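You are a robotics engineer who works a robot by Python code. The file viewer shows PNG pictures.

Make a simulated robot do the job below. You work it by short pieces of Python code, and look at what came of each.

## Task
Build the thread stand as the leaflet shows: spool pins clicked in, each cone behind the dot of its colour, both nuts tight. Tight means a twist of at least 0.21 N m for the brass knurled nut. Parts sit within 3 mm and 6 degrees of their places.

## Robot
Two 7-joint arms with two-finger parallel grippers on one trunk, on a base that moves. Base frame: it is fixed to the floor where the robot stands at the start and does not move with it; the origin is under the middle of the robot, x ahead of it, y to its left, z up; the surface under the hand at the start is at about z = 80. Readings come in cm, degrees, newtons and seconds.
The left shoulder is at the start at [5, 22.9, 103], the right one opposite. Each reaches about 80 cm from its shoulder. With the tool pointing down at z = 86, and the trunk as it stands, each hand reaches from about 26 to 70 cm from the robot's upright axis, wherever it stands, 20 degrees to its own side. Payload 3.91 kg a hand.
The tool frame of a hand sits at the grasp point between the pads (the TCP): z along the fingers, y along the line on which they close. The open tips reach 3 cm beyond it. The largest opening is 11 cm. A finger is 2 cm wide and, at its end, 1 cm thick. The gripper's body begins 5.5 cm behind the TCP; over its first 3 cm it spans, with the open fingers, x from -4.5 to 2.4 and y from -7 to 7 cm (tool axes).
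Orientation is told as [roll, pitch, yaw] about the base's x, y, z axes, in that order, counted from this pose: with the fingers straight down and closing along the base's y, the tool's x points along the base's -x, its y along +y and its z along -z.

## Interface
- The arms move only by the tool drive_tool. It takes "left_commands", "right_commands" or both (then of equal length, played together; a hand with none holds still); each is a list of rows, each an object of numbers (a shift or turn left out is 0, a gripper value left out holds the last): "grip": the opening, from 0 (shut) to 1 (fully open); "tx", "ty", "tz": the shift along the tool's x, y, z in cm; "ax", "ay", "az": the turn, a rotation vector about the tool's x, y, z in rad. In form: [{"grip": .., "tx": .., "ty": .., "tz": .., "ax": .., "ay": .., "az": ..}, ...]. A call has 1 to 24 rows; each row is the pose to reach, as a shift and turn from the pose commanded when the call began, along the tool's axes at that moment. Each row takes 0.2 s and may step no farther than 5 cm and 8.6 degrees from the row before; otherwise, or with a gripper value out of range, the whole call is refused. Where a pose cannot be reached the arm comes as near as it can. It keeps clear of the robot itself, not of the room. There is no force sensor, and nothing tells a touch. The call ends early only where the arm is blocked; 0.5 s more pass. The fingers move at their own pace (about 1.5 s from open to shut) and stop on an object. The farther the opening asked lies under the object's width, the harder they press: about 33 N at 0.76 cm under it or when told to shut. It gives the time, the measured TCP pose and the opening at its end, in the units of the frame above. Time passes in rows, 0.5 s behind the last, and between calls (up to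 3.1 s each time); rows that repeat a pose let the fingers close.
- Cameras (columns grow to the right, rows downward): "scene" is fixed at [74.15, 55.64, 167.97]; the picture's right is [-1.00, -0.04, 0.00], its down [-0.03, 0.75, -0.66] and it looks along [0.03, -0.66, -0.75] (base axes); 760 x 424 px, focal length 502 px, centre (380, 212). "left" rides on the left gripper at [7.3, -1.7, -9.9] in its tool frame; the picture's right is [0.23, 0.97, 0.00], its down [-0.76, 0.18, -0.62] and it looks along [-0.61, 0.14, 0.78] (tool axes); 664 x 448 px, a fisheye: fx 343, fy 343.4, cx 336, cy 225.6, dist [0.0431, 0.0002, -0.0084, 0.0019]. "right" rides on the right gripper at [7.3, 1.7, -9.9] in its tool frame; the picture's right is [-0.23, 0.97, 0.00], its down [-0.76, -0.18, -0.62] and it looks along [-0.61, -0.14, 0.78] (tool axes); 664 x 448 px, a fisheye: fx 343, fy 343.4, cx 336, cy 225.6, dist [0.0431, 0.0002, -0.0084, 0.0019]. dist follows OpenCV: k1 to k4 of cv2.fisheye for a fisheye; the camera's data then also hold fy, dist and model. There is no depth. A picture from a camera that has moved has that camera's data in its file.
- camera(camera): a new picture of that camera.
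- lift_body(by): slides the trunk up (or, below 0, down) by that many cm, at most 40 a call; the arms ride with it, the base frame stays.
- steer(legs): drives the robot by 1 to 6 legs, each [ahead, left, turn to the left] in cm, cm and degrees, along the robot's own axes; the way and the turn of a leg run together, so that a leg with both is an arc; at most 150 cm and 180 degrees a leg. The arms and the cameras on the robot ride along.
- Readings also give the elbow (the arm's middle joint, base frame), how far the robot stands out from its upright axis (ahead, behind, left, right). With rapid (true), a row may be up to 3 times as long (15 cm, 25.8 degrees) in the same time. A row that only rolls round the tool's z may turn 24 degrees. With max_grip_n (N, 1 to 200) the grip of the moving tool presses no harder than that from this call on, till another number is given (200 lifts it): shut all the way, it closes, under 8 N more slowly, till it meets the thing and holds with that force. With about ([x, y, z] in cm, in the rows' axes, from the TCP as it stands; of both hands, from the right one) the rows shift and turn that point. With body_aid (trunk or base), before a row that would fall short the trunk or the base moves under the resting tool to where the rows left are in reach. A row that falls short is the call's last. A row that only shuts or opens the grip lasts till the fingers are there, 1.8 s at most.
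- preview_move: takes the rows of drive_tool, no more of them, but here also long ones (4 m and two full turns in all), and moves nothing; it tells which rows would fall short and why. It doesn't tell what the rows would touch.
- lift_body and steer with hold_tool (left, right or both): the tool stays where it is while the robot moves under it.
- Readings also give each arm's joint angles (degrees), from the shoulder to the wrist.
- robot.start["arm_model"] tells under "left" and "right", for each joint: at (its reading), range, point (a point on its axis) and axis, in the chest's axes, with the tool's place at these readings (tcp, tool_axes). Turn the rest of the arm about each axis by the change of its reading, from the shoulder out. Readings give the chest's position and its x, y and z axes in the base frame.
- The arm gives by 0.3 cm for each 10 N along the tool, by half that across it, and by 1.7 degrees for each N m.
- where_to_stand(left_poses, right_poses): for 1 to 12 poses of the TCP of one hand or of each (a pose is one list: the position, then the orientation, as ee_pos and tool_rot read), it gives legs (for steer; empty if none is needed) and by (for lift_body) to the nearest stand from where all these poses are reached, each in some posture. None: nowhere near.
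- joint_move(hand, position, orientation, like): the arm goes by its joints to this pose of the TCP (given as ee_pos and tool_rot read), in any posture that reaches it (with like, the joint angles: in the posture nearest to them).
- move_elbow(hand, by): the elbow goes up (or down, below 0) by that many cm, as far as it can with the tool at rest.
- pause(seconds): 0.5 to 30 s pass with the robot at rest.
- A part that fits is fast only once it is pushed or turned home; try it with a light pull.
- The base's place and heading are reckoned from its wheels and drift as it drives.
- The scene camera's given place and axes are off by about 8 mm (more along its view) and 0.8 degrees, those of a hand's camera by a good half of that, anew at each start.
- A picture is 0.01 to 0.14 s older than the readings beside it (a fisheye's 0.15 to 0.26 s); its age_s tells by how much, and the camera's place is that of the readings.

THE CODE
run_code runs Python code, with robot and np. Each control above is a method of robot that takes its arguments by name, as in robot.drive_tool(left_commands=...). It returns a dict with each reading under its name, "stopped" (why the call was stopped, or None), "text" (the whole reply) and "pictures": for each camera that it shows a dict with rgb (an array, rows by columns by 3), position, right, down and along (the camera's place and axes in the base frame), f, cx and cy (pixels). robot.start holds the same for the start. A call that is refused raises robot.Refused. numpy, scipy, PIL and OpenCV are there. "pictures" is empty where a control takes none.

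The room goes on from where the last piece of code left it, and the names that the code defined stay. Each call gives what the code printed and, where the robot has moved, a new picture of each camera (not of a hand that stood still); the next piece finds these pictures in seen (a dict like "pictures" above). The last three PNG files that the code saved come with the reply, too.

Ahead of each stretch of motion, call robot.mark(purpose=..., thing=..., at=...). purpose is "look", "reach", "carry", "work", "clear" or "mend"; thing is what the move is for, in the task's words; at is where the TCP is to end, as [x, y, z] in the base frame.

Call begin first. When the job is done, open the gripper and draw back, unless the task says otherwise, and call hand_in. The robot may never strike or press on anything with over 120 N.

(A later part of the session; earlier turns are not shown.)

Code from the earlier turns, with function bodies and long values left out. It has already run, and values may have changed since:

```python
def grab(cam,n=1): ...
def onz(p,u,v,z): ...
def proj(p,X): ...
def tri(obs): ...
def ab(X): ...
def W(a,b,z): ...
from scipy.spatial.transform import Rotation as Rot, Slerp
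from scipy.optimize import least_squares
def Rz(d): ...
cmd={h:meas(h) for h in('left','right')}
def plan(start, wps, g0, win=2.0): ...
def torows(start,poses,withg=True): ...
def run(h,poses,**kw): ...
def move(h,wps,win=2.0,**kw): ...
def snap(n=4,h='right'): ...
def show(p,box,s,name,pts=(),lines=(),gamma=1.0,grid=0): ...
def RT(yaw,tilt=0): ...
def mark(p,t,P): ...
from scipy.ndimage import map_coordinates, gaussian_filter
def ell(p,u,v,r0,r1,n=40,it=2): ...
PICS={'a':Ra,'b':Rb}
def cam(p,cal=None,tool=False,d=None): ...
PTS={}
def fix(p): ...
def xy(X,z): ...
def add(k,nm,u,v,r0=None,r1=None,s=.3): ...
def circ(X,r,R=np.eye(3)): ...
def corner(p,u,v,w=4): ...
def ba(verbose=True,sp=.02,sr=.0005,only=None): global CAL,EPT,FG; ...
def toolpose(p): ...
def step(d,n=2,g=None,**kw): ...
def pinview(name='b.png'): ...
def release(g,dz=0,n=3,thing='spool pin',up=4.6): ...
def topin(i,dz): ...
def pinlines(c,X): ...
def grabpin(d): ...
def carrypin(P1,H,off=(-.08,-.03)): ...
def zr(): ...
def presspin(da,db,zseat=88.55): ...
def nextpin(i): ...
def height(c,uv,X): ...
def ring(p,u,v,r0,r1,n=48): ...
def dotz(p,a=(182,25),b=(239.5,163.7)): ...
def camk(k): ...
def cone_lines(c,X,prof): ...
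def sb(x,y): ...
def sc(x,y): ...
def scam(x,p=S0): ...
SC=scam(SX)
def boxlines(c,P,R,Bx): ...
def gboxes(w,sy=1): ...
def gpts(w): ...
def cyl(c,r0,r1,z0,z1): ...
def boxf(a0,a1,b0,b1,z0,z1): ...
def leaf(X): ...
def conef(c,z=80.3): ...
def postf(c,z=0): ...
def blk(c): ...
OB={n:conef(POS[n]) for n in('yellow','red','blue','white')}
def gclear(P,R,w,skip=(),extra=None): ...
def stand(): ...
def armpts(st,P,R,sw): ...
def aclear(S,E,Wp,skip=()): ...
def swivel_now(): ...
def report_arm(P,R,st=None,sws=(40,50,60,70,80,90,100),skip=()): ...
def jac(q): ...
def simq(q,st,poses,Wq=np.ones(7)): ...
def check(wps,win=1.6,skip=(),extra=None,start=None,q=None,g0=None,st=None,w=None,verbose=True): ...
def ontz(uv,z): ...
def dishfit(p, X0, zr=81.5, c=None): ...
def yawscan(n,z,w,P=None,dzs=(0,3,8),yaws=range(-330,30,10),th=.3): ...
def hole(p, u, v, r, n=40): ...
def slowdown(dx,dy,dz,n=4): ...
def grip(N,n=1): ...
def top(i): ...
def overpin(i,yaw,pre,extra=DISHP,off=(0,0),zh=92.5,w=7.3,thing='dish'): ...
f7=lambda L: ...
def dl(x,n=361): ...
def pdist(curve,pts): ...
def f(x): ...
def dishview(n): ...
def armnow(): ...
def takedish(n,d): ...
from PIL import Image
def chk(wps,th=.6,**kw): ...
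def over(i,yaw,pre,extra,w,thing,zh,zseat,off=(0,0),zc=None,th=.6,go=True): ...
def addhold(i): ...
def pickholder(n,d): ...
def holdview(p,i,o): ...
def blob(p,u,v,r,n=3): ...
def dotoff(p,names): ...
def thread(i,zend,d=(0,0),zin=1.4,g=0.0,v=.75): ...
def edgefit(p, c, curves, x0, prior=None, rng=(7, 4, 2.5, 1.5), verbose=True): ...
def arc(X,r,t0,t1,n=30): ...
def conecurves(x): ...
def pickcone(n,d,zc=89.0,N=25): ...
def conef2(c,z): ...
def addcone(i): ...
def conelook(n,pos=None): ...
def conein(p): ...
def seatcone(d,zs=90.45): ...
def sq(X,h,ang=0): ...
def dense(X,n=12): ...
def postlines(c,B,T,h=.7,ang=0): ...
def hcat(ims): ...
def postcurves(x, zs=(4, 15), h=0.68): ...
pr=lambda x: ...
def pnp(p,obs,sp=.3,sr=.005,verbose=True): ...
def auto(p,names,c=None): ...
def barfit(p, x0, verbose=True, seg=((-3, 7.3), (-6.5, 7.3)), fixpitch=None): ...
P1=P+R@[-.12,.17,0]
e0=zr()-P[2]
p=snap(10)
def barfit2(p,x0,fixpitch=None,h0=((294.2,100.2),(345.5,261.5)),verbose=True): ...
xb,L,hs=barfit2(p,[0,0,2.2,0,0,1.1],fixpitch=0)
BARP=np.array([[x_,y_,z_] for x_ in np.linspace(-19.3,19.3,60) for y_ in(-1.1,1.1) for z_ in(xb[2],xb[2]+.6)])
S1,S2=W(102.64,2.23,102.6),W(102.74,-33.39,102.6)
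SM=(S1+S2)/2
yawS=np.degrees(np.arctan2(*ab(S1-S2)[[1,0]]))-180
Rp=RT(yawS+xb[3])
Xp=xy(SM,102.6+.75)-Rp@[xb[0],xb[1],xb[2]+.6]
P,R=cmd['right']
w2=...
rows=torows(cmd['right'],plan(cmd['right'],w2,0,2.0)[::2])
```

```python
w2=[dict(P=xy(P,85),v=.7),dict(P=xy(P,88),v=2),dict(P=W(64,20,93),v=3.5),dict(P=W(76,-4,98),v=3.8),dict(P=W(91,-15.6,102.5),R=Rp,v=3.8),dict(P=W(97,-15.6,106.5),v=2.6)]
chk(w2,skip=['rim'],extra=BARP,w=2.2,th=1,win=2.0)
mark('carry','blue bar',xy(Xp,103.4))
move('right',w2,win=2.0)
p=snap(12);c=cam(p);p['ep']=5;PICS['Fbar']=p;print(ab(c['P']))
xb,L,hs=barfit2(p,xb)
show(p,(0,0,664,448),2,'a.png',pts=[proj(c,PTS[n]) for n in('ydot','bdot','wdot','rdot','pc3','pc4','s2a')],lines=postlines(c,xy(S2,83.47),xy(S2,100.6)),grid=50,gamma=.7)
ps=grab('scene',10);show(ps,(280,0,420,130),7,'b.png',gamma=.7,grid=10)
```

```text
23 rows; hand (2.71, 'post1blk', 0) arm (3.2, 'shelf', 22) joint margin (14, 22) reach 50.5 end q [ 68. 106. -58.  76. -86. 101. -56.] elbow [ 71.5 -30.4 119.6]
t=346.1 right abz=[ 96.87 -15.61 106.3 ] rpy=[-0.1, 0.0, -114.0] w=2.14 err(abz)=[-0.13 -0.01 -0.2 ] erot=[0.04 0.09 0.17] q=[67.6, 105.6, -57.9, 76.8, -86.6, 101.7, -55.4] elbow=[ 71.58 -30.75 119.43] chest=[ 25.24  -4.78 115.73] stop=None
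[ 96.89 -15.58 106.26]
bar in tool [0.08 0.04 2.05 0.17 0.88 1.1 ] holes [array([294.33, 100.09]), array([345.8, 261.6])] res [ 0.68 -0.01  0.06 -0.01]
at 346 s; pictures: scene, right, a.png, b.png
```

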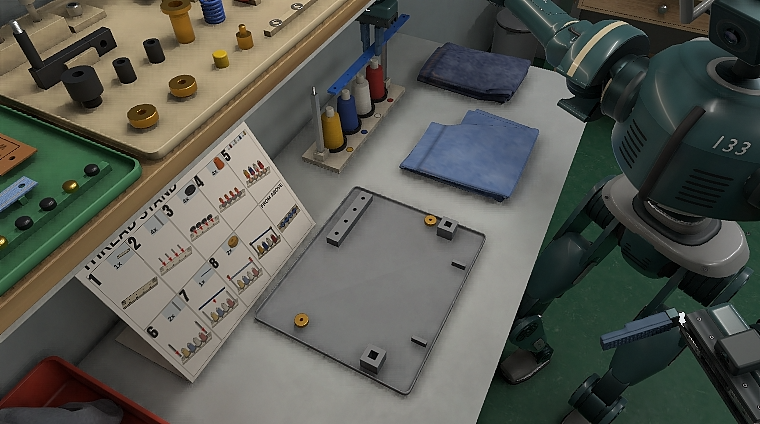

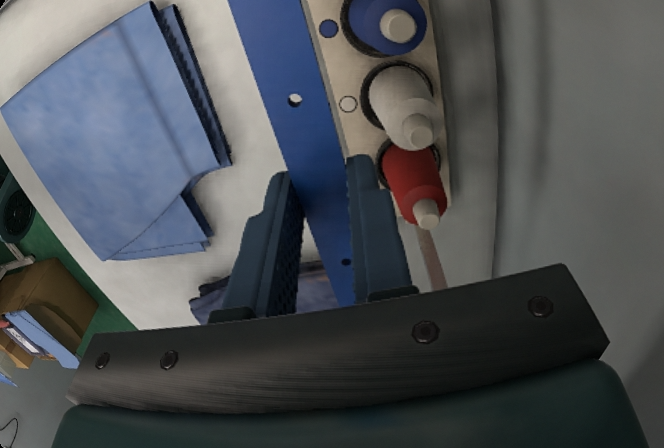

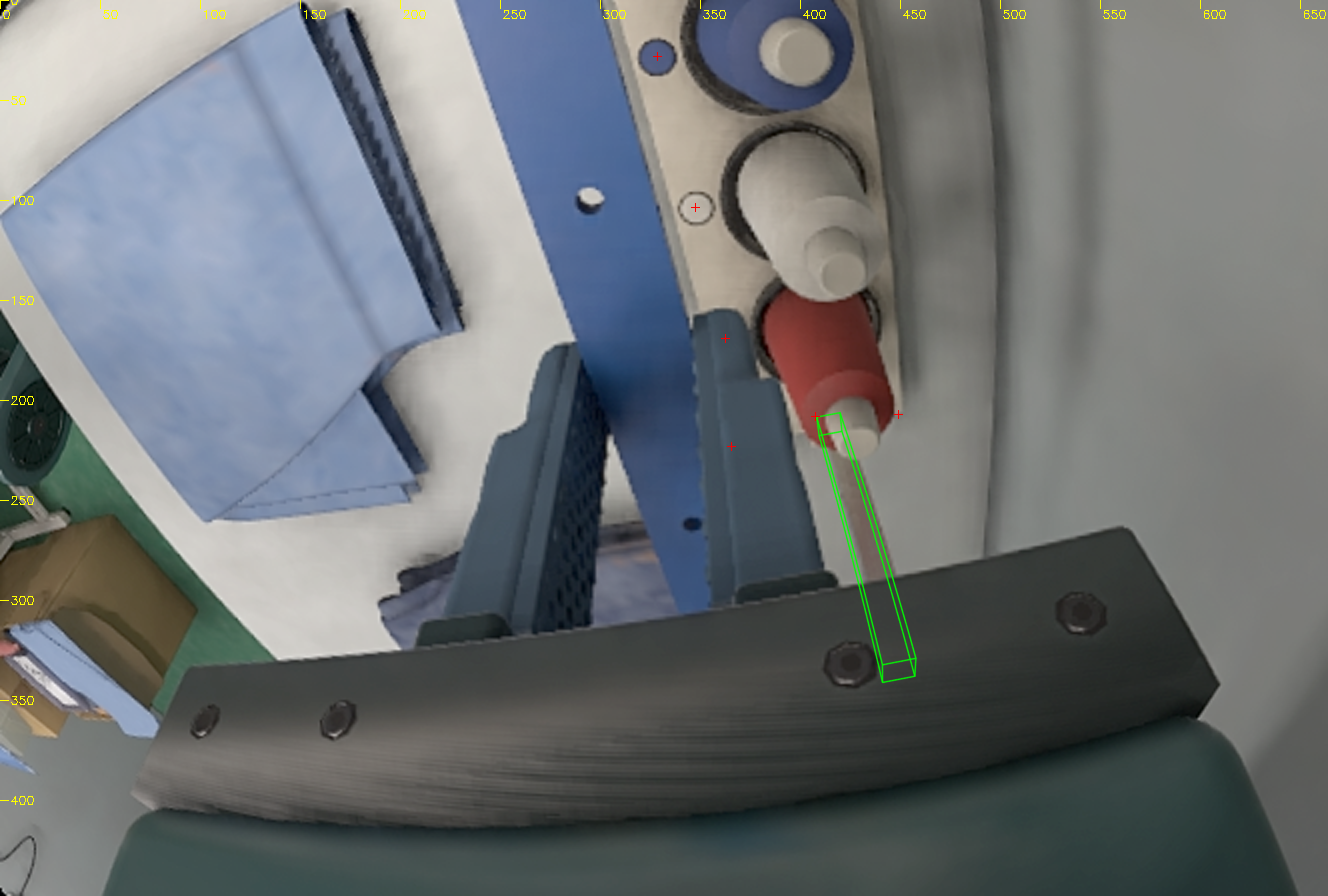

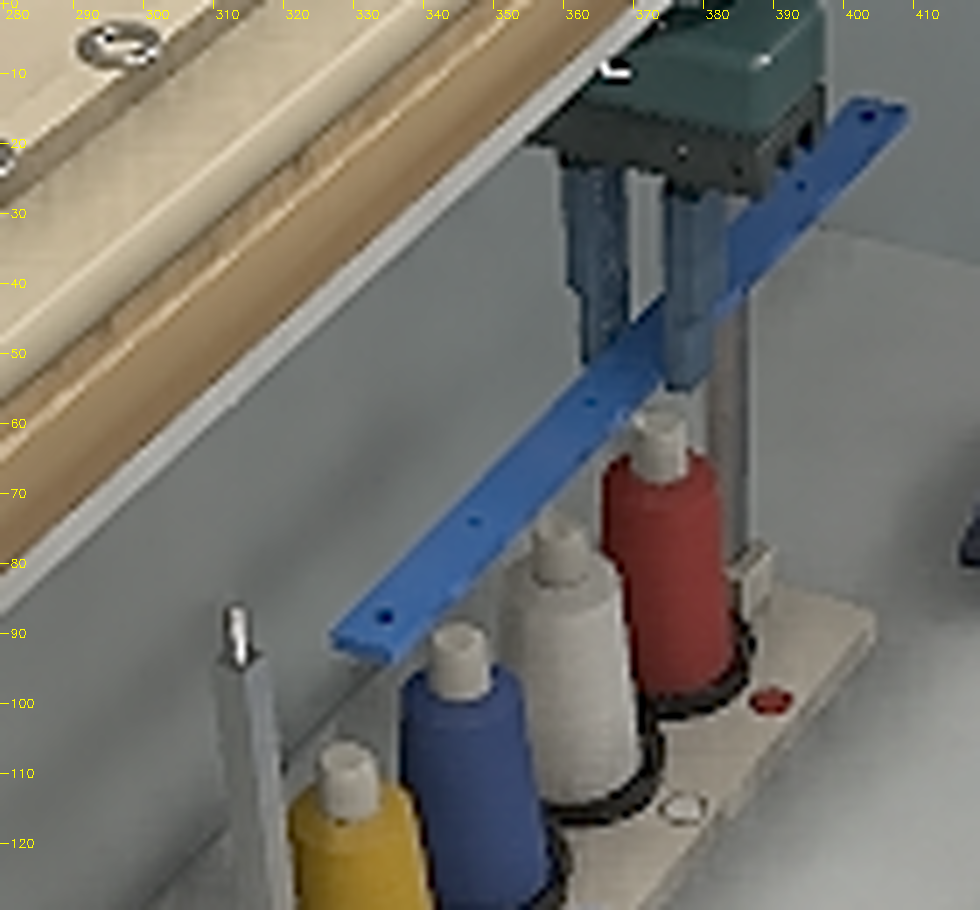

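```python
xb=np.array([.03,-.01,2.17,-.13,-.05,1.105])
p=PICS['Fbar'];c=cam(p)
def platecurves(parts):
    out=[]
    for q in parts:
        if q[0]=='back': out.append(np.array([PTS['pc1']+(PTS['pc3']-PTS['pc1'])*(4.28-b)/39.63 for b in np.linspace(q[1],q[2],40)]))
        if q[0]=='front': out.append(np.array([PTS['pc2']+(PTS['pc4']-PTS['pc2'])*(4.19-b)/39.61 for b in np.linspace(q[1],q[2],40)]))
    return out
ob=auto(p,['bdot','wdot']);print(ob)
cc=pnp(p,ob+[('pc3',corner(p,449,207,2))],sp=.12,sr=.002)
show(p,(300,0,520,240),4,'a.png',lines=[proj(cc,X) for X in platecurves([('back',-9,-35),('front',-9,-25)])],pts=[u for _,u in ob],grid=20,gamma=.7)
print(ab(PTS['pc1']),ab(PTS['pc3']),ab(PTS['pc2']),ab(PTS['pc4']))
for n,X,uv in(('e1',[17.8,0,0],(334.6,87.7)),('e2',[-17.8,0,0],(403.5,16.3))):
    Y=cc['P']+cc['R']@(xb[:3]+X);print(n,ab(Y),proj(SC,Y),uv)
print(proj(SC,S1),proj(SC,PTS['rdot']),proj(SC,PTS['wdot']))
```

```text
[('bdot', array([328.04,  28.19])), ('wdot', array([347.72, 103.66]))]
pnp d [-0.    0.04 -0.02] [ 0.02  0.   -0.03] sd [0.05 0.05 0.08] [0.1  0.11 0.09] TCP [ 96.89 -15.54 106.24] res [ 0.4 -0.1 -0.5  0.1  0.1 -0.1]
[107.39   4.28  81.24] [107.52 -35.35  81.25] [96.38  4.19 81.24] [ 96.6  -35.42  81.24]
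e1 [ 96.79   2.29 104.09] [335.1   87.19] (334.6, 87.7)
e2 [ 96.96 -33.3  104.04] [403.47  16.5 ] (403.5, 16.3)
[313.21  85.74] [389.76  99.76] [377.18 115.09]
at 346 s; pictures: a.png
```

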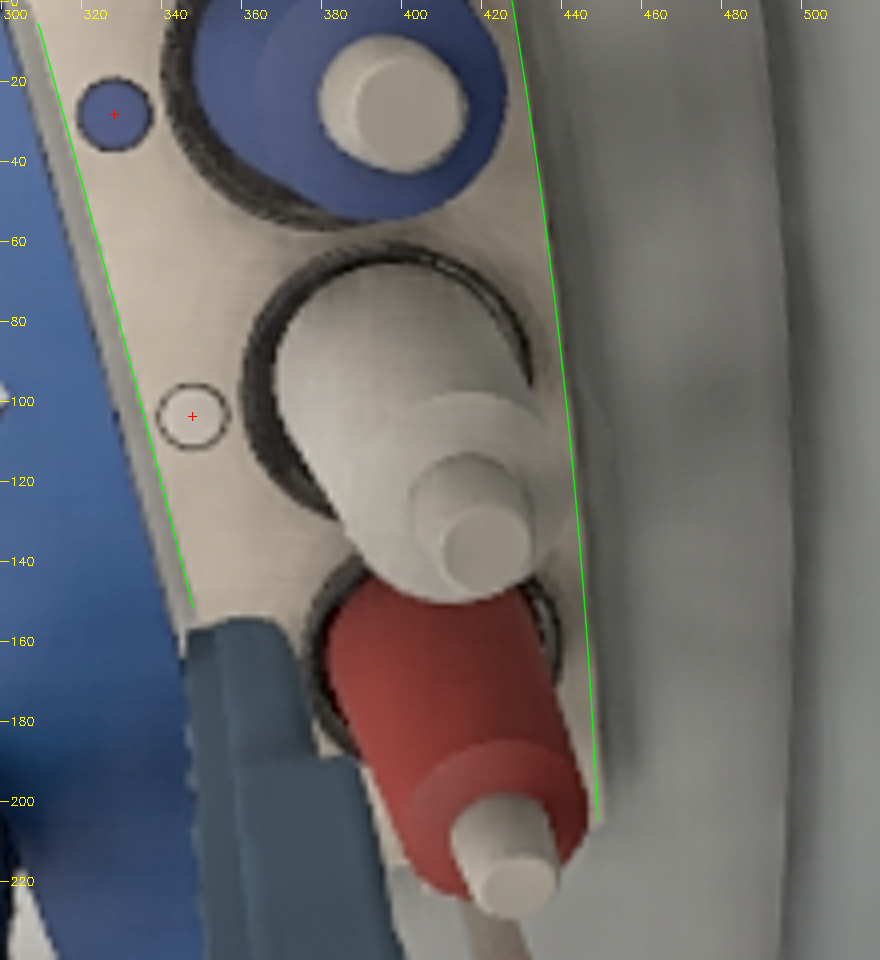

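```python
P,R=cmd['right'];P1=P+W(5.81,-.07,0);R1=Rz(-.11)@R
run('right',[(P+(P1-P)*s+[0,0,dz],R1,0) for s,dz in((.2,.1),(.55,.15),(.85,.1),(1,0),(1,-.2),(1,-.3))])
p=snap(12);c=cam(p);p['ep']=5;PICS['Hbar']=p;print(ab(c['P']))
show(p,(0,0,664,448),2,'a.png',pts=[proj(c,PTS[n]) for n in('ydot','bdot','wdot','rdot','pc3','pc4','s2a')],lines=[proj(c,X) for X in platecurves([('back',-9,-35)])],grid=50,gamma=.7)
ps=grab('scene',16);show(ps,(290,0,400,110),9,'b.png',gamma=.7,grid=10);PICS_s1=ps
```

```text
t=347.3 right abz=[102.8  -15.74 106.3 ] rpy=[-0.1, 0.0, -113.9] w=2.14 err(abz)=[-0.01 -0.07  0.1 ] erot=[0.04 0.09 0.38] q=[66.6, 91.9, -46.1, 54.6, -101.6, 107.2, -67.3] elbow=[ 75.34 -25.19 116.87] chest=[ 25.23  -4.78 115.73] stop=None
[102.72 -15.68 106.19]
at 347 s; pictures: scene, right, a.png, b.png
```

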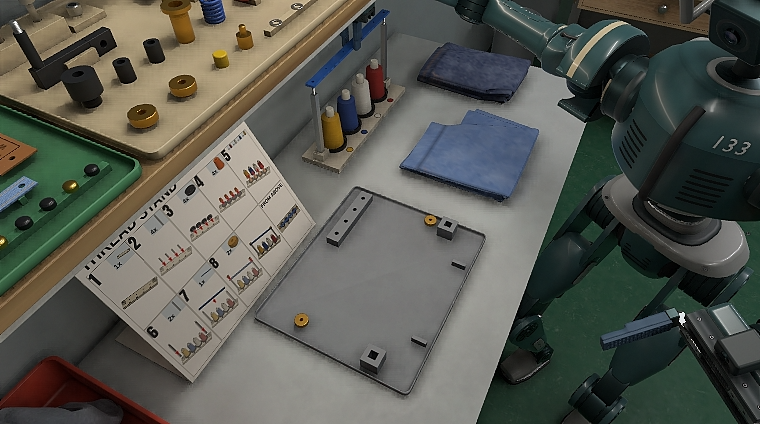

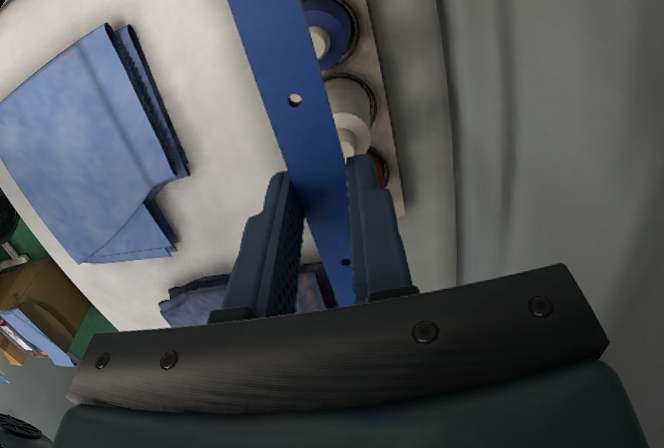

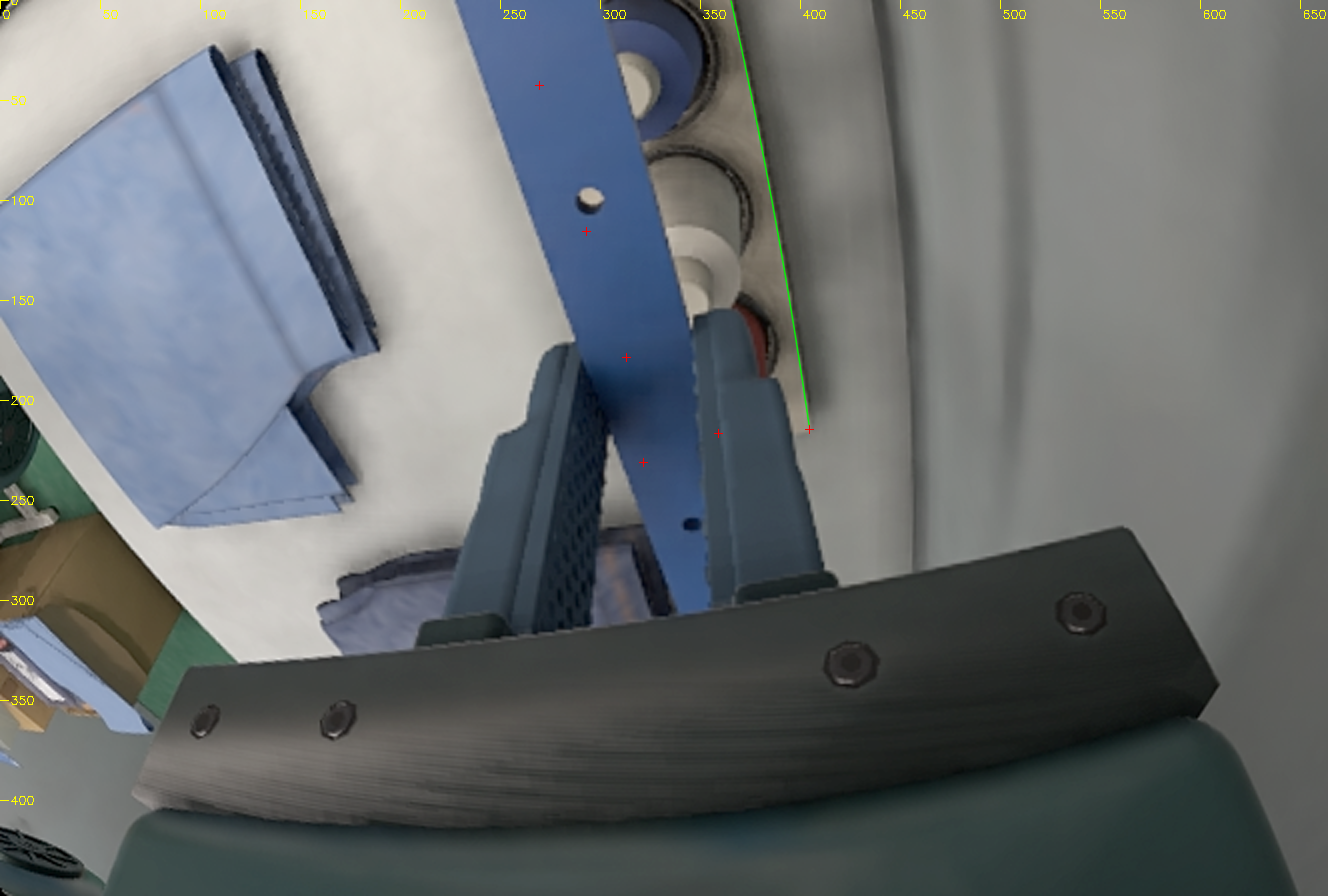

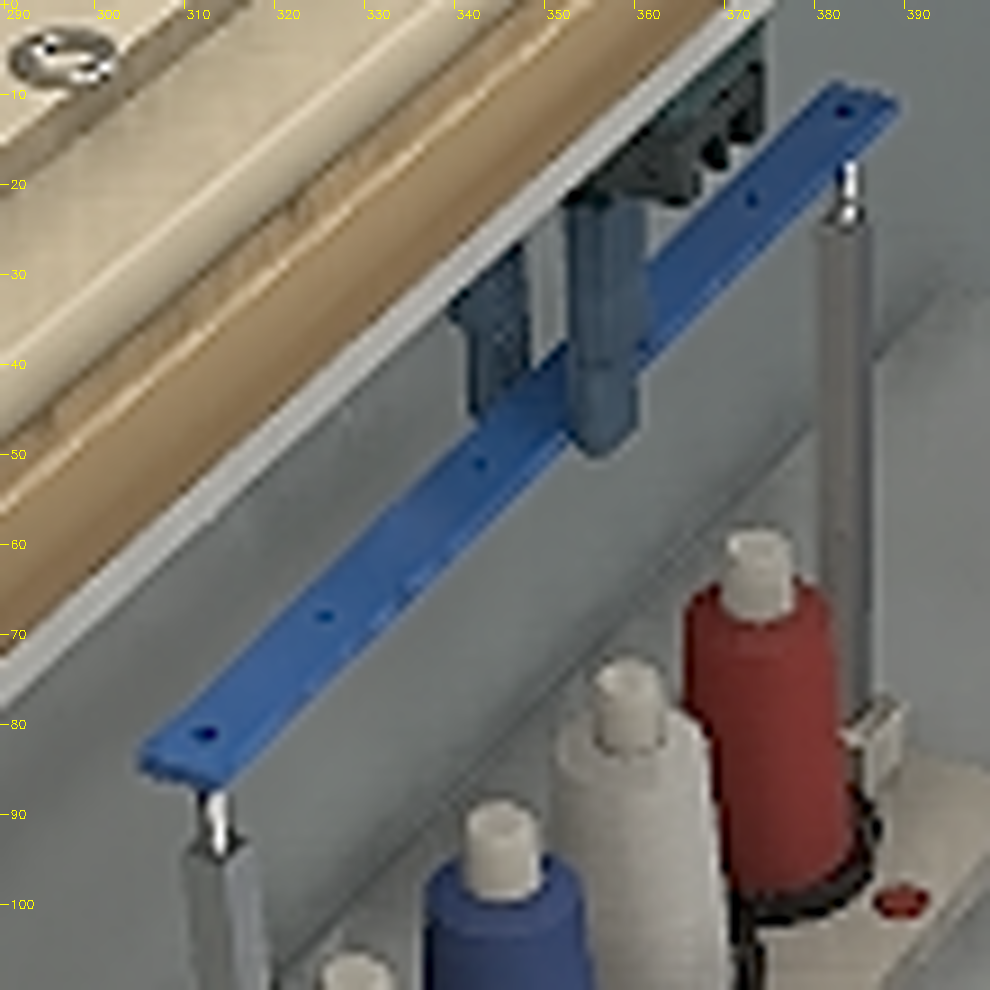

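```python
pF,pH=PICS['Fbar'],PICS['Hbar'];cF=cc
# dish rims (outer top edge) and plate edge in the front picture, then use them in the hover picture
def dishc(y): return [arc(W(y[0],y[1],82.42),y[4],195,265,25),arc(W(y[2],y[3],82.42),y[4],40,140,30),arc(W(y[2],y[3],82.42),y[4],170,235,20)]
yd,E=edgefit(pF,cF,dishc,[102.67,-11.56,102.69,-19.57,3.72],prior=lambda y:[(y[4]-3.72)*20],rng=(2,1.5))
pts=dict(cl1=((150.5,2.5),(106.3,23)),cl2=((173,4),(128.5,24.5)),cl3=((231,164.5),(189.3,175.3)),cl4=((104,260.5),(80,264)),cl5=((205.5,250.7),(170.5,255.3)),cl6=((182,194.5),(144.3,203)),dk1=((189.5,301),(159,303.5)))
ims=[]
for n,(a_,b_) in pts.items():
    ims.append(np.vstack([show(pp,(int(u)-12,max(0,int(v)-12),int(u)+12,max(0,int(v)-12)+24),8,None,pts=[(u,v)],gamma=.8) for pp,(u,v) in((pF,a_),(pH,b_))]))
Image.fromarray(hcat(ims)).save('a.png')
cH=cam(pH)
def wallline(a0,da,z,b0,b1): return np.array([W(a0+da*b,b,z) for b in np.linspace(b0,b1,40)])
yb,E=edgefit(pF,cF,lambda y:[wallline(y[0],y[1],81.24,-9,-35)],[107.4,-.0033],rng=(2,1.5));print(yb)
yw,E=edgefit(pF,cF,lambda y:[wallline(y[0],y[1],80,-9,-50)],[114.3,0],rng=(4,2,1.5));print(yw)
ybH,E=edgefit(pH,cH,lambda y:[wallline(y[0],y[1],81.24,-9,-35)],[107.4,-.0033],rng=(2,1.5));print(ybH)
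ywH,E=edgefit(pH,cH,lambda y:[wallline(y[0],y[1],80,-9,-50)],yw,rng=(4,2,1.5));print(ywH)
for k in('Rs1','Rs2'):
    ck=PICS[k].get('c') or cam(PICS[k]);r=(3,-20) if k=='Rs1' else(-27,-35)
    print(k,edgefit(PICS[k],ck,lambda y:[wallline(y[0],y[1],81.24,*((3,-3) if k=='Rs1' else r))],[107.4,-.0033],rng=(2,1.5),verbose=False)[0],edgefit(PICS[k],ck,lambda y:[wallline(y[0],y[1],80,r[0]+2,r[0]-35)],yw,rng=(4,2,1.5),verbose=False)[0])
ydH,E=edgefit(pH,cH,lambda y:[arc(W(y[0],y[1],82.42),yd[4],-55,30,25),arc(W(y[2],y[3],82.42),yd[4],-10,100,30)],yd[:4],rng=(2,1.5))
print('scene',[ (proj(SC,xy(S,z)).round(1)) for S in(S1,S2) for z in(100.6,102.6,104.0)])
for n,(u,v) in(('e1',(312.4,81.1)),('e2',(383.3,11.8))):
    im=ps['rgb'].astype(float)[...,2];u0,v0=int(round(u)),int(round(v));w_=im[v0-2:v0+3,u0-2:u0+3];w_=np.clip(np.median(w_)-w_-4,0,None);yy,xx=np.mgrid[v0-2:v0+3,u0-2:u0+3];uv=((w_*xx).sum()/w_.sum(),(w_*yy).sum()/w_.sum());print(n,uv,ab(onz(SC,*uv,104.0)))
for X in([17.8,0,0],[-17.8,0,0]):print(ab(cH['P']+cH['R']@(xb[:3]+Rot.from_euler('ZY',xb[3:5],degrees=True).apply(X))))
```

```text
fit [102.6  -11.62 102.63 -19.49   3.72] med res 0.2
fit [107.32  -0.01] med res 0.17
[107.32  -0.01]
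fit [114.15  -0.01] med res 0.19
[114.15  -0.01]
fit [107.44  -0.  ] med res 0.18
[107.44  -0.  ]
fit [114.28  -0.  ] med res 0.17
[114.28  -0.  ]
Rs1 [107.44  -0.  ] [114.3  -0. ]
Rs2 [107.55  -0.  ] [114.4  -0. ]
fit [102.65 -11.74 102.65 -19.61] med res 0.22
scene [array([314.1,  93.2]), array([313.2,  85.7]), array([312.6,  80.4]), array([383.8,  23.7]), array([383.8,  16.6]), array([383.9,  11.6])]
e1 (np.float64(312.13065326633165), np.float64(80.94472361809045)) [102.62   2.45 104.  ]
e2 (np.float64(383.17293233082705), np.float64(11.203007518796992)) [103.01 -33.51 104.  ]
[102.57   2.15 104.  ]
[102.85 -33.45 104.03]
at 347 s; pictures: a.png
```

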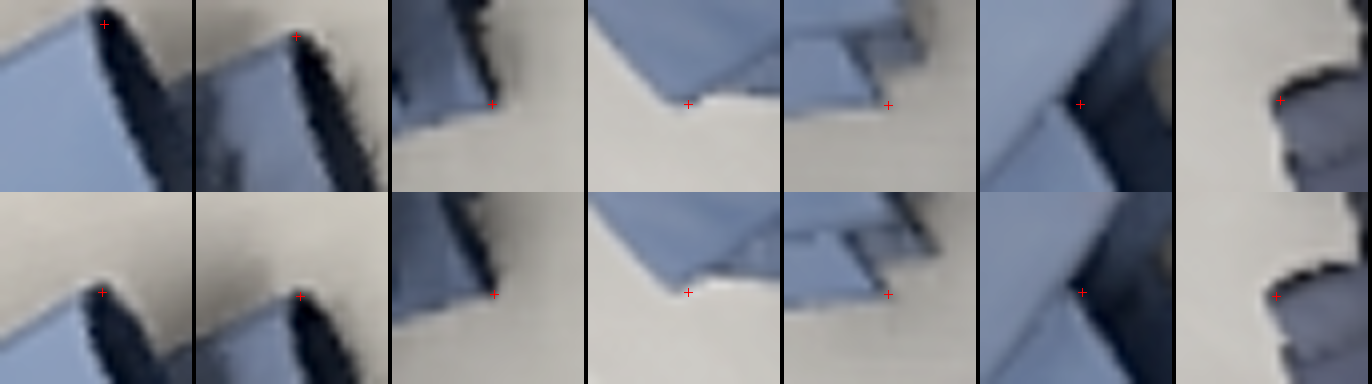

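```python
def linefit(p,c,a0,z,b0,b1,bm=-15.6):
    y,E=edgefit(p,c,lambda y:[np.array([W(y[0]+np.radians(y[1])*(b-bm),b,z) for b in np.linspace(b0,b1,60)])],[a0,-.2],rng=(4,2,1.5),verbose=False);return y
np.set_printoptions(precision=3,suppress=True)
p2=PICS['Rs2'];c2=cam(p2);p2['c']=pnp(p2,[('rdot',blob(p2,*proj(c2,PTS['rdot']),10)[0]),('pc3',corner(p2,*proj(c2,PTS['pc3']),3)),('pc4',corner(p2,*proj(c2,PTS['pc4']),3))],sp=.15,sr=.002)
for k,c_,rg,rw in(('Rs1',PICS['Rs1']['c'],(3.5,-4),(6,-30)),('Fbar',cF,(-9,-35),(-9,-50)),('Hbar',cH,(-9,-35),(-9,-50)),('Hs1',cam(PICS['Hs1']),(3.5,-24),(6,-28)),('Rs2',p2['c'],(-26,-35),(-27,-65))):
    print(k,'plate',linefit(PICS[k],c_,107.45,81.24,*rg),'wall',linefit(PICS[k],c_,114.3,80,*rw))
print('front',linefit(pF,cF,96.5,81.24,-9,-24))
# cloth corners
obs={n:[corner(pF,*a_,3),corner(pH,*b_,3)] for n,(a_,b_) in dict(cl3=((231.3,164.8),(189.6,175.3)),cl4=((102.5,260.7),(78.7,264.2)),cl5=((205.3,250.7),(170.7,255.5)),cl6=((179.7,194),(142.7,202.5)),dk1=((188.7,300.7),(158,303.5))).items()}
for n,(a_,b_) in obs.items():
    X,e=tri([(cF,*a_),(cH,*b_)])[:2];print(n,a_,b_,ab(X),e)
```

```text
pnp d [-0.076  0.05  -0.219] [-0.     0.012 -0.08 ] sd [0.05  0.048 0.095] [0.11  0.11  0.104] TCP [102.714 -33.202 102.979] res [ 0.5 -0.1 -0.3  0.1 -0.2 -0. ]
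Rs1 plate [107.509  -0.269] wall [114.341  -0.139]
Fbar plate [107.505  -0.649] wall [114.304  -0.58 ]
Hbar plate [107.505  -0.25 ] wall [114.367  -0.272]
Hs1 plate [107.459  -0.2  ] wall [114.283  -0.059]
Rs2 plate [107.56    0.052] wall [114.36   -0.174]
front [96.484 -0.729]
cl3 [231.687 165.412] [189.416 175.723] [ 82.917 -23.569  80.815] [0.0, 0.0]
cl4 [103.407 261.378] [ 78.38 264.35] [ 59.052 -30.281  85.136] [0.1, 0.1]
cl5 [205.183 251.213] [170.767 255.965] [ 74.483 -34.054  82.448] [0.05, 0.05]
cl6 [179.186 193.636] [141.792 201.971] [ 75.962 -24.272  83.017] [0.05, 0.05]
dk1 [187.772 301.579] [157.339 303.51 ] [ 68.563 -40.693  85.185] [0.07, 0.07]
at 347 s; pictures: none, as the robot has not moved
```

```python
def barstate(key):
    p=snap(12);c=cam(p);p['ep']=5;PICS[key]=p
    lp=linefit(p,c,107.45,81.24,-9,-34);lw=linefit(p,c,114.3,80,-9,-50)
    dyaw=((lp[1]+.2)+(lw[1]+.13))/2
    y,E=edgefit(p,c,lambda y:[arc(W(y[0],y[1],82.42),3.72,-55,30,25),arc(W(y[2],y[3],82.42),3.72,-10,100,30)],[102.65,-11.65,102.65,-19.55],rng=(2.5,1.5),verbose=False)
    hs=[ell(p,294.2,100.2,3,10,it=3)[0],ell(p,345.5,261.5,1.5,5.8,it=3)[0]]
    Rc=Rz(dyaw)@c['R'];e=[ab(c['P']+Rc@(xb[:3]+Rot.from_euler('ZY',xb[3:5],degrees=True).apply(X))) for X in([17.8,0,0],[-17.8,0,0])]
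    print('TCP',ab(c['P']),'plate',lp,'wall',lw,'dyaw',round(dyaw,2),'db(dishes)',round((y[1]+y[3])/2+15.555,2),'holes',hs)
    print('e1-S1',e[0]-ab(S1),'e2-S2',e[1]-ab(S2))
    ps=grab('scene',16);show(ps,(290,0,400,110),9,'b.png',gamma=.7,grid=10);return p,ps
P,R=cmd['right'];R1=Rz(-.25)@R;P1=P+W(-.02,0,0)
run('right',[(P1+[0,0,-.25],R1,0),(P1+[0,0,-.45],R1,0)])
p,ps=barstate('Hbar2')
```

```text
t=348.2 right abz=[102.702 -15.458 105.75 ] rpy=[-0.2, 0.0, -114.4] w=2.14 err(abz)=[-0.088  0.212  0.   ] erot=[0.083 0.182 0.128] q=[65.7, 92.5, -47.3, 55.3, -99.9, 105.8, -66.3] elbow=[ 75.535 -25.07  116.94 ] chest=[ 25.235  -4.775 115.73 ] stop=None
TCP [102.723 -15.551 105.643] plate [107.476  -0.221] wall [114.345  -0.215] dyaw -0.05 db(dishes) -0.08 holes [array([294.343, 100.181]), array([345.709, 261.68 ])]
e1-S1 [0.109 0.05  0.87 ] e2-S2 [-0.065  0.07   0.876]
at 348 s; pictures: scene, right, b.png
```

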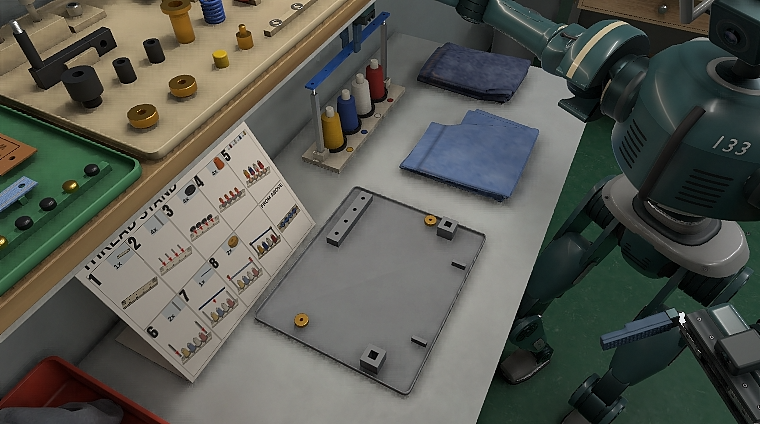

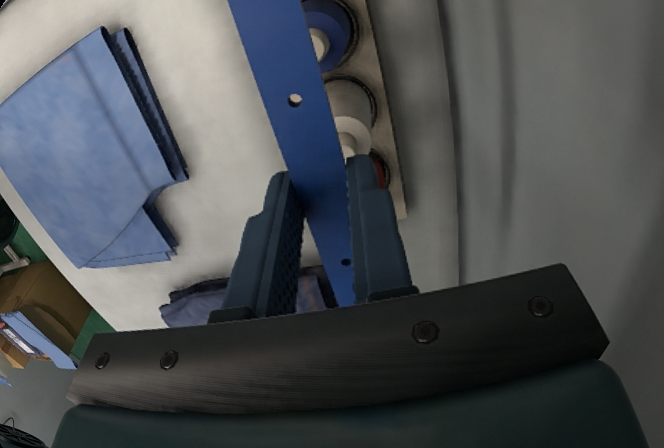

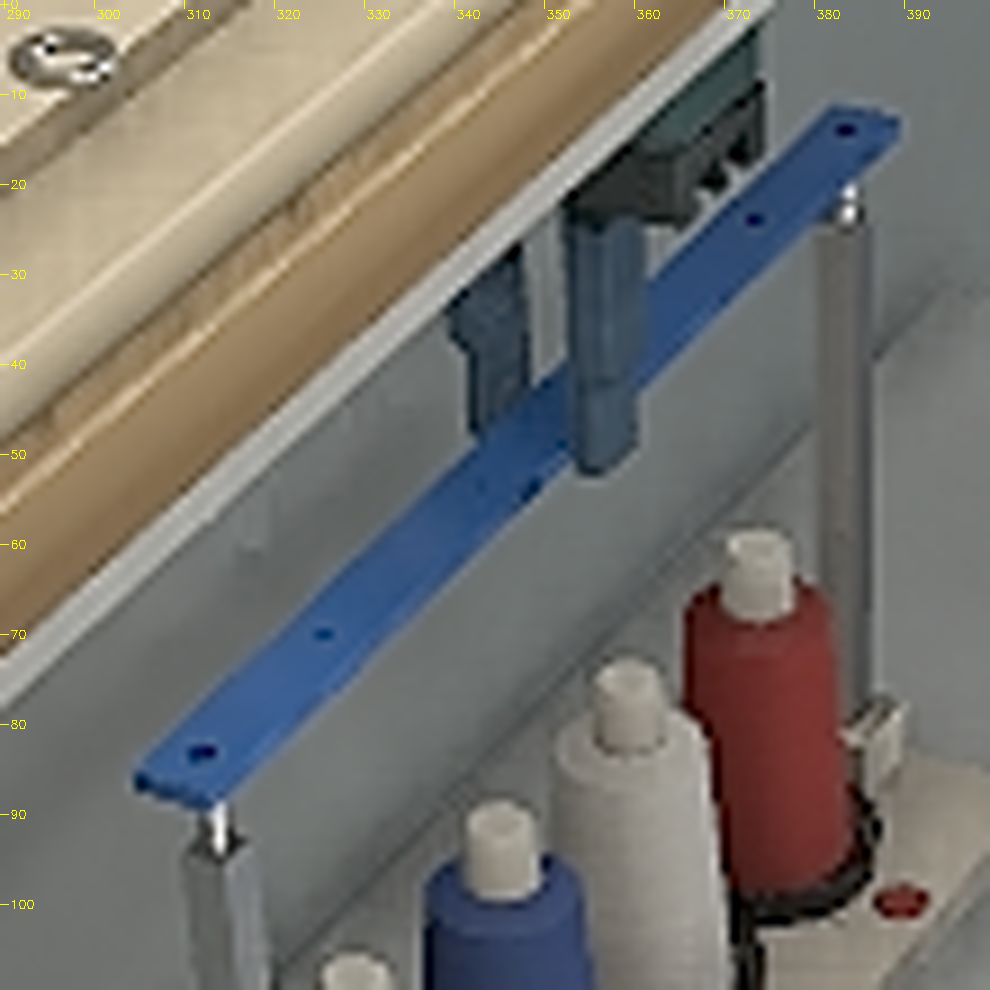

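```python
P,R=cmd['right'];R1=Rz(.17)@R;P1=P+W(-.05,-.1,-.1)
run('right',[(P1,R1,0)])
p,ps=barstate('Hbar3')
```

```text
t=348.8 right abz=[102.869 -15.658 105.66 ] rpy=[-0.2, 0.0, -114.4] w=2.14 err(abz)=[0.129 0.112 0.01 ] erot=[ 0.083  0.182 -0.042] q=[65.5, 92.7, -47.5, 55.3, -99.6, 105.6, -66.3] elbow=[ 75.304 -25.338 117.04 ] chest=[ 25.235  -4.775 115.73 ] stop=None
TCP [102.746 -15.672 105.581] plate [107.559  -0.204] wall [114.438  -0.143] dyaw -0.01 db(dishes) -0.0 holes [array([294.303, 100.135]), array([345.699, 261.686])]
e1-S1 [ 0.14  -0.071  0.802] e2-S2 [-0.06  -0.051  0.821]
at 349 s; pictures: scene, b.png
```

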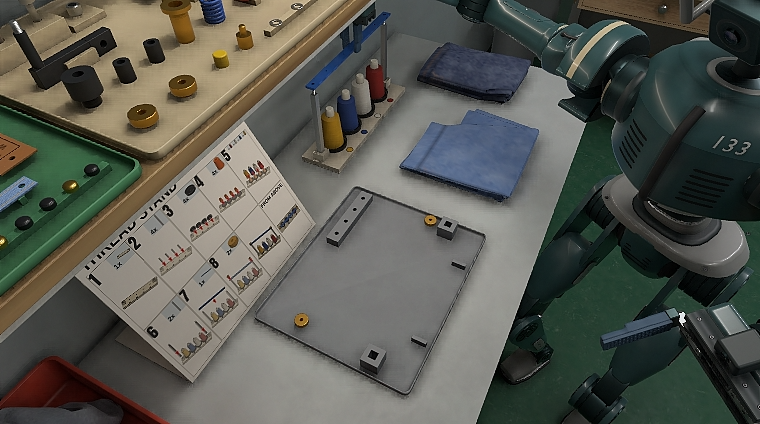

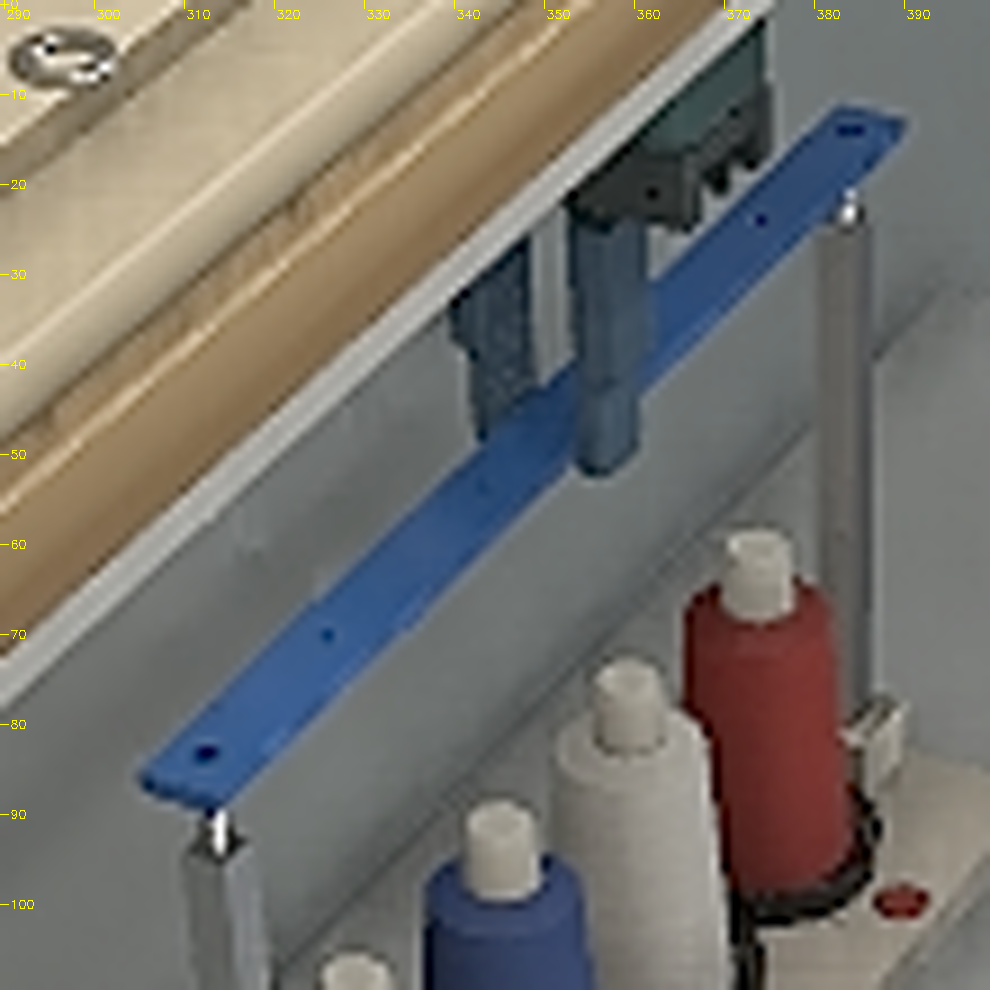

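```python
P,R=cmd['right'];R1=Rz(.17)@R;P1=P+W(.01,.03,0);e0=zr()-P[2]
mark('work','blue bar',xy(P1,103.4))
run('right',[(P1+[0,0,-dz],R1,0) for dz in(.05,.2,.4,.6,.85,1.1)])
print('e',zr()-cmd['right'][0][2]-e0)
p,ps=barstate('Hbar4')
```

```text
t=350.3 right abz=[102.813 -15.606 104.51 ] rpy=[-0.2, -0.1, -114.4] w=2.14 err(abz)=[ 0.063  0.134 -0.04 ] erot=[-0.009  0.223 -0.212] q=[64.1, 93.5, -49.5, 55.9, -97.1, 103.1, -65.9] elbow=[ 75.139 -25.752 117.29 ] chest=[ 25.235  -4.775 115.73 ] stop=None
e -0.04999999999999716
TCP [102.734 -15.659 104.391] plate [107.479  -0.255] wall [114.332  -0.224] dyaw -0.07 db(dishes) -0.1 holes [array([294.217, 100.096]), array([345.716, 261.645])]
e1-S1 [ 0.119 -0.061 -0.411] e2-S2 [-0.065 -0.041 -0.347]
at 350 s; pictures: scene, right, b.png
```

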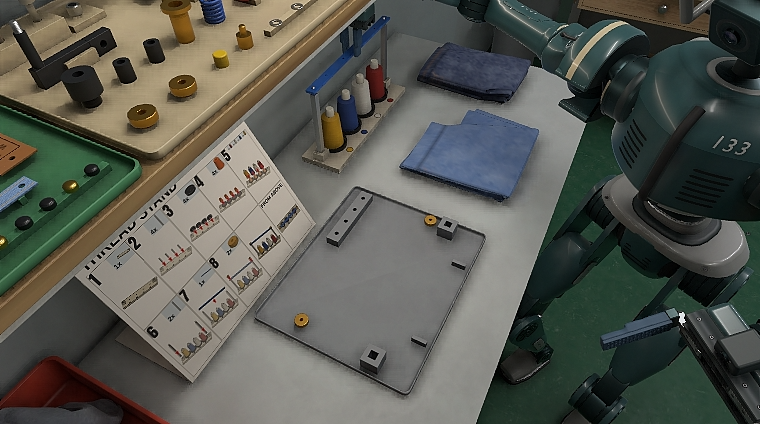

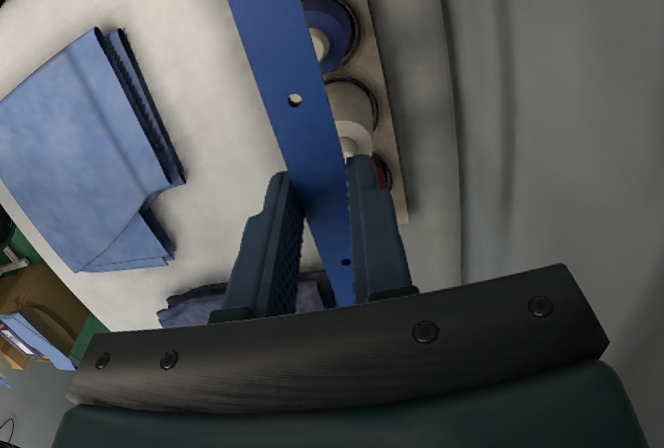

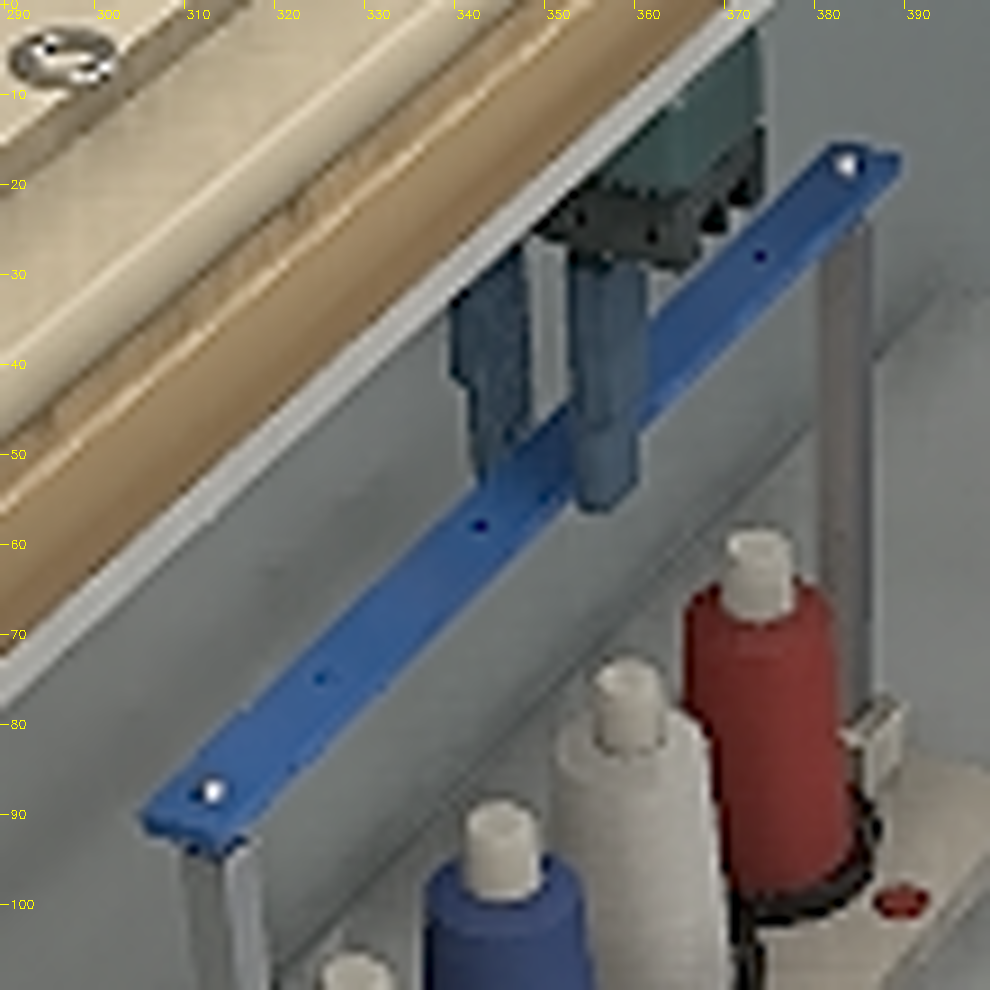

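```python
P,R=cmd['right'];e0=zr()-P[2]
run('right',[(P+[0,0,-dz],R,0) for dz in(.45,.85,1.1,1.3)])
print('e',zr()-cmd['right'][0][2]-e0)
p,ps=barstate('Hbar5')
```

```text
t=351.4 right abz=[102.632 -15.742 103.48 ] rpy=[0.2, 0.1, -114.5] w=2.14 err(abz)=[-0.118 -0.002  0.23 ] erot=[ 0.009 -0.223 -0.312] q=[62.6, 94.5, -51.8, 56.8, -94.2, 100.2, -65.5] elbow=[ 74.992 -25.96  117.54 ] chest=[ 25.055  -4.692 115.88 ] stop=None
e 0.269999999999996
TCP [102.598 -15.72  103.388] plate [107.436  -0.186] wall [114.285  -0.179] dyaw -0.02 db(dishes) -0.08 holes [array([294.357, 100.162]), array([345.653, 261.65 ])]
e1-S1 [-0.023 -0.111 -1.321] e2-S2 [-0.175 -0.091 -1.442]
at 351 s; pictures: scene, right, b.png
```

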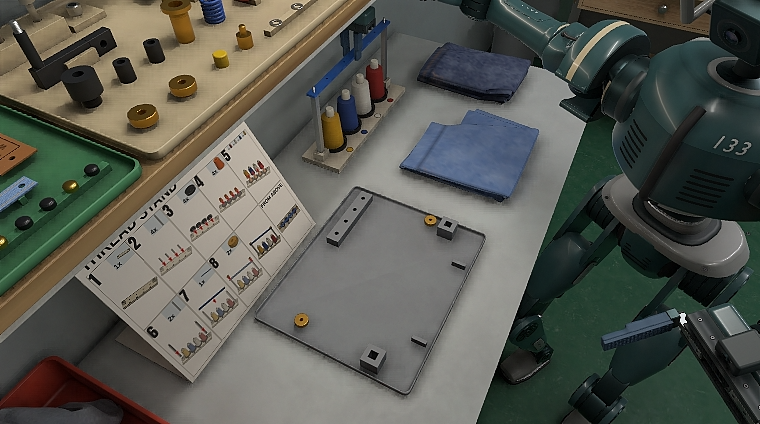

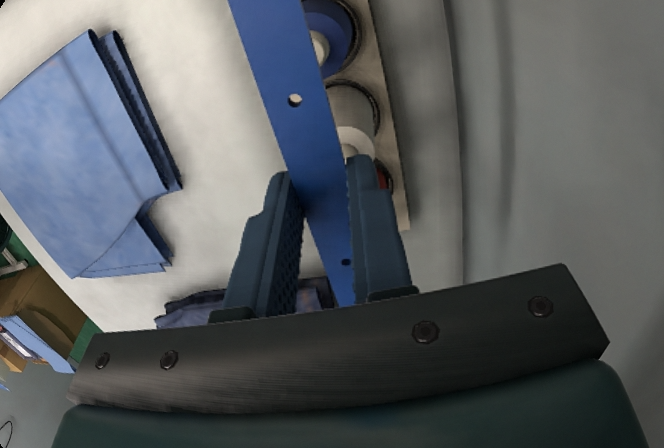

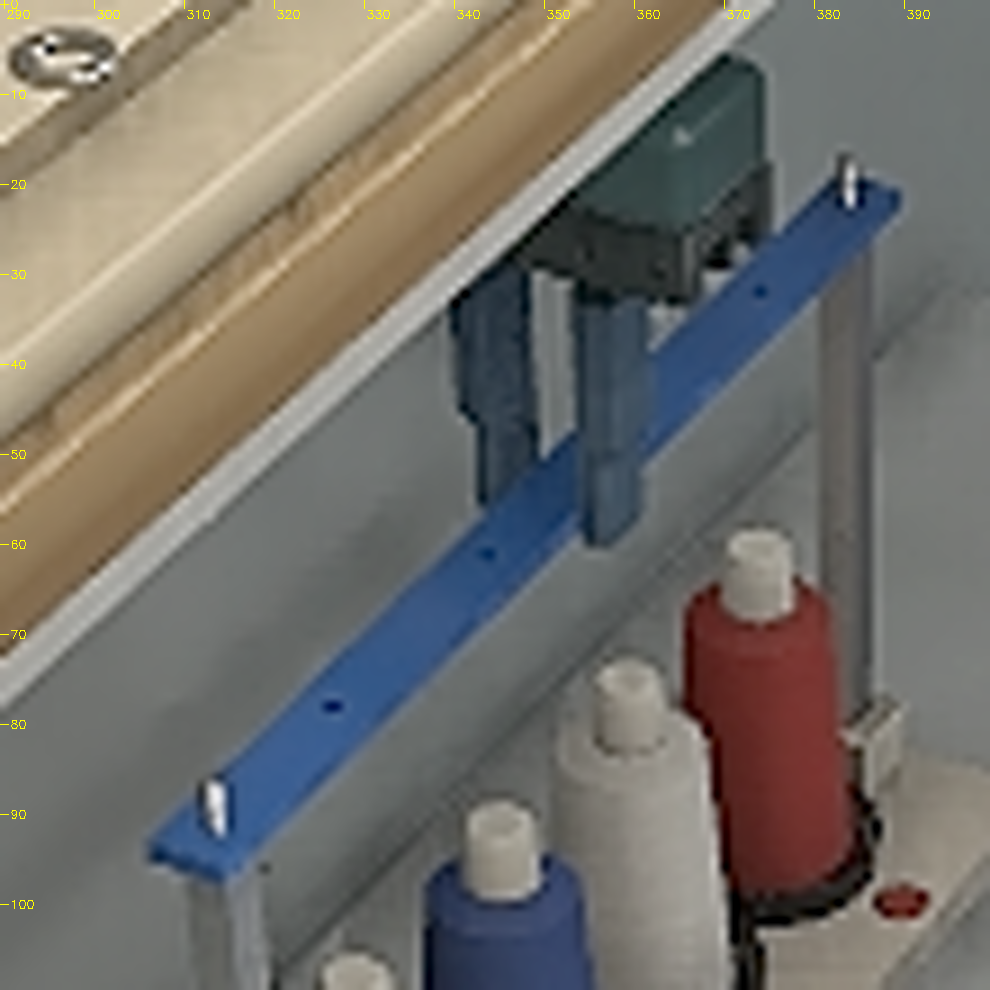

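```python
np.set_printoptions(precision=2,suppress=True)
OB['Bar']=[boxf(101.5,103.9,-34.9,3.7,100.6,101.2)]
OB['post2blk']=[boxf(63.0,66.68,8.2,11.9,80,83.1)];OB['post1blk']=[boxf(63.5,67.15,43.2,46.9,80,83.1)]
c=PICS['Up2']['c'];p=PICS['Up2']
show(p,(340,40,440,120),10,'a.png',grid=10,gamma=.8,lines=[proj(c,np.array([W(a,b,81) for a in np.arange(66,74)])) for b in(7.0,7.5)]+[proj(c,circ(PTS['nut2'],1.4))])
ims=[]
for k,n in(('Y2','nut2'),('Gred','nut2'),('Is1','nut2'),('hB','nut1'),('hB2','nut1')):
    p=PICS[k];c=cam(p);X=PTS['nut2'] if n=='nut2' else W(81.45,44.35,81.5);u,v=proj(c,X).astype(int);u=max(u,35)
    ims.append(show(p,(u-35,v-35,u+35,v+35),4,None,lines=[proj(c,circ(X,1.4)),(proj(c,circ(xy(X,80.25),1.4)),(255,0,0))],gamma=.8))
Image.fromarray(hcat(ims)).save('b.png')
for w_ in(3.6,4.0): yawscan('nut2',83.6,w_,P=ab(PTS['nut2'])[:2],yaws=range(-180,30,5),th=.15,dzs=(0,1,3))
```

```text
nut2 []
nut2 []
at 351 s; pictures: a.png, b.png
```

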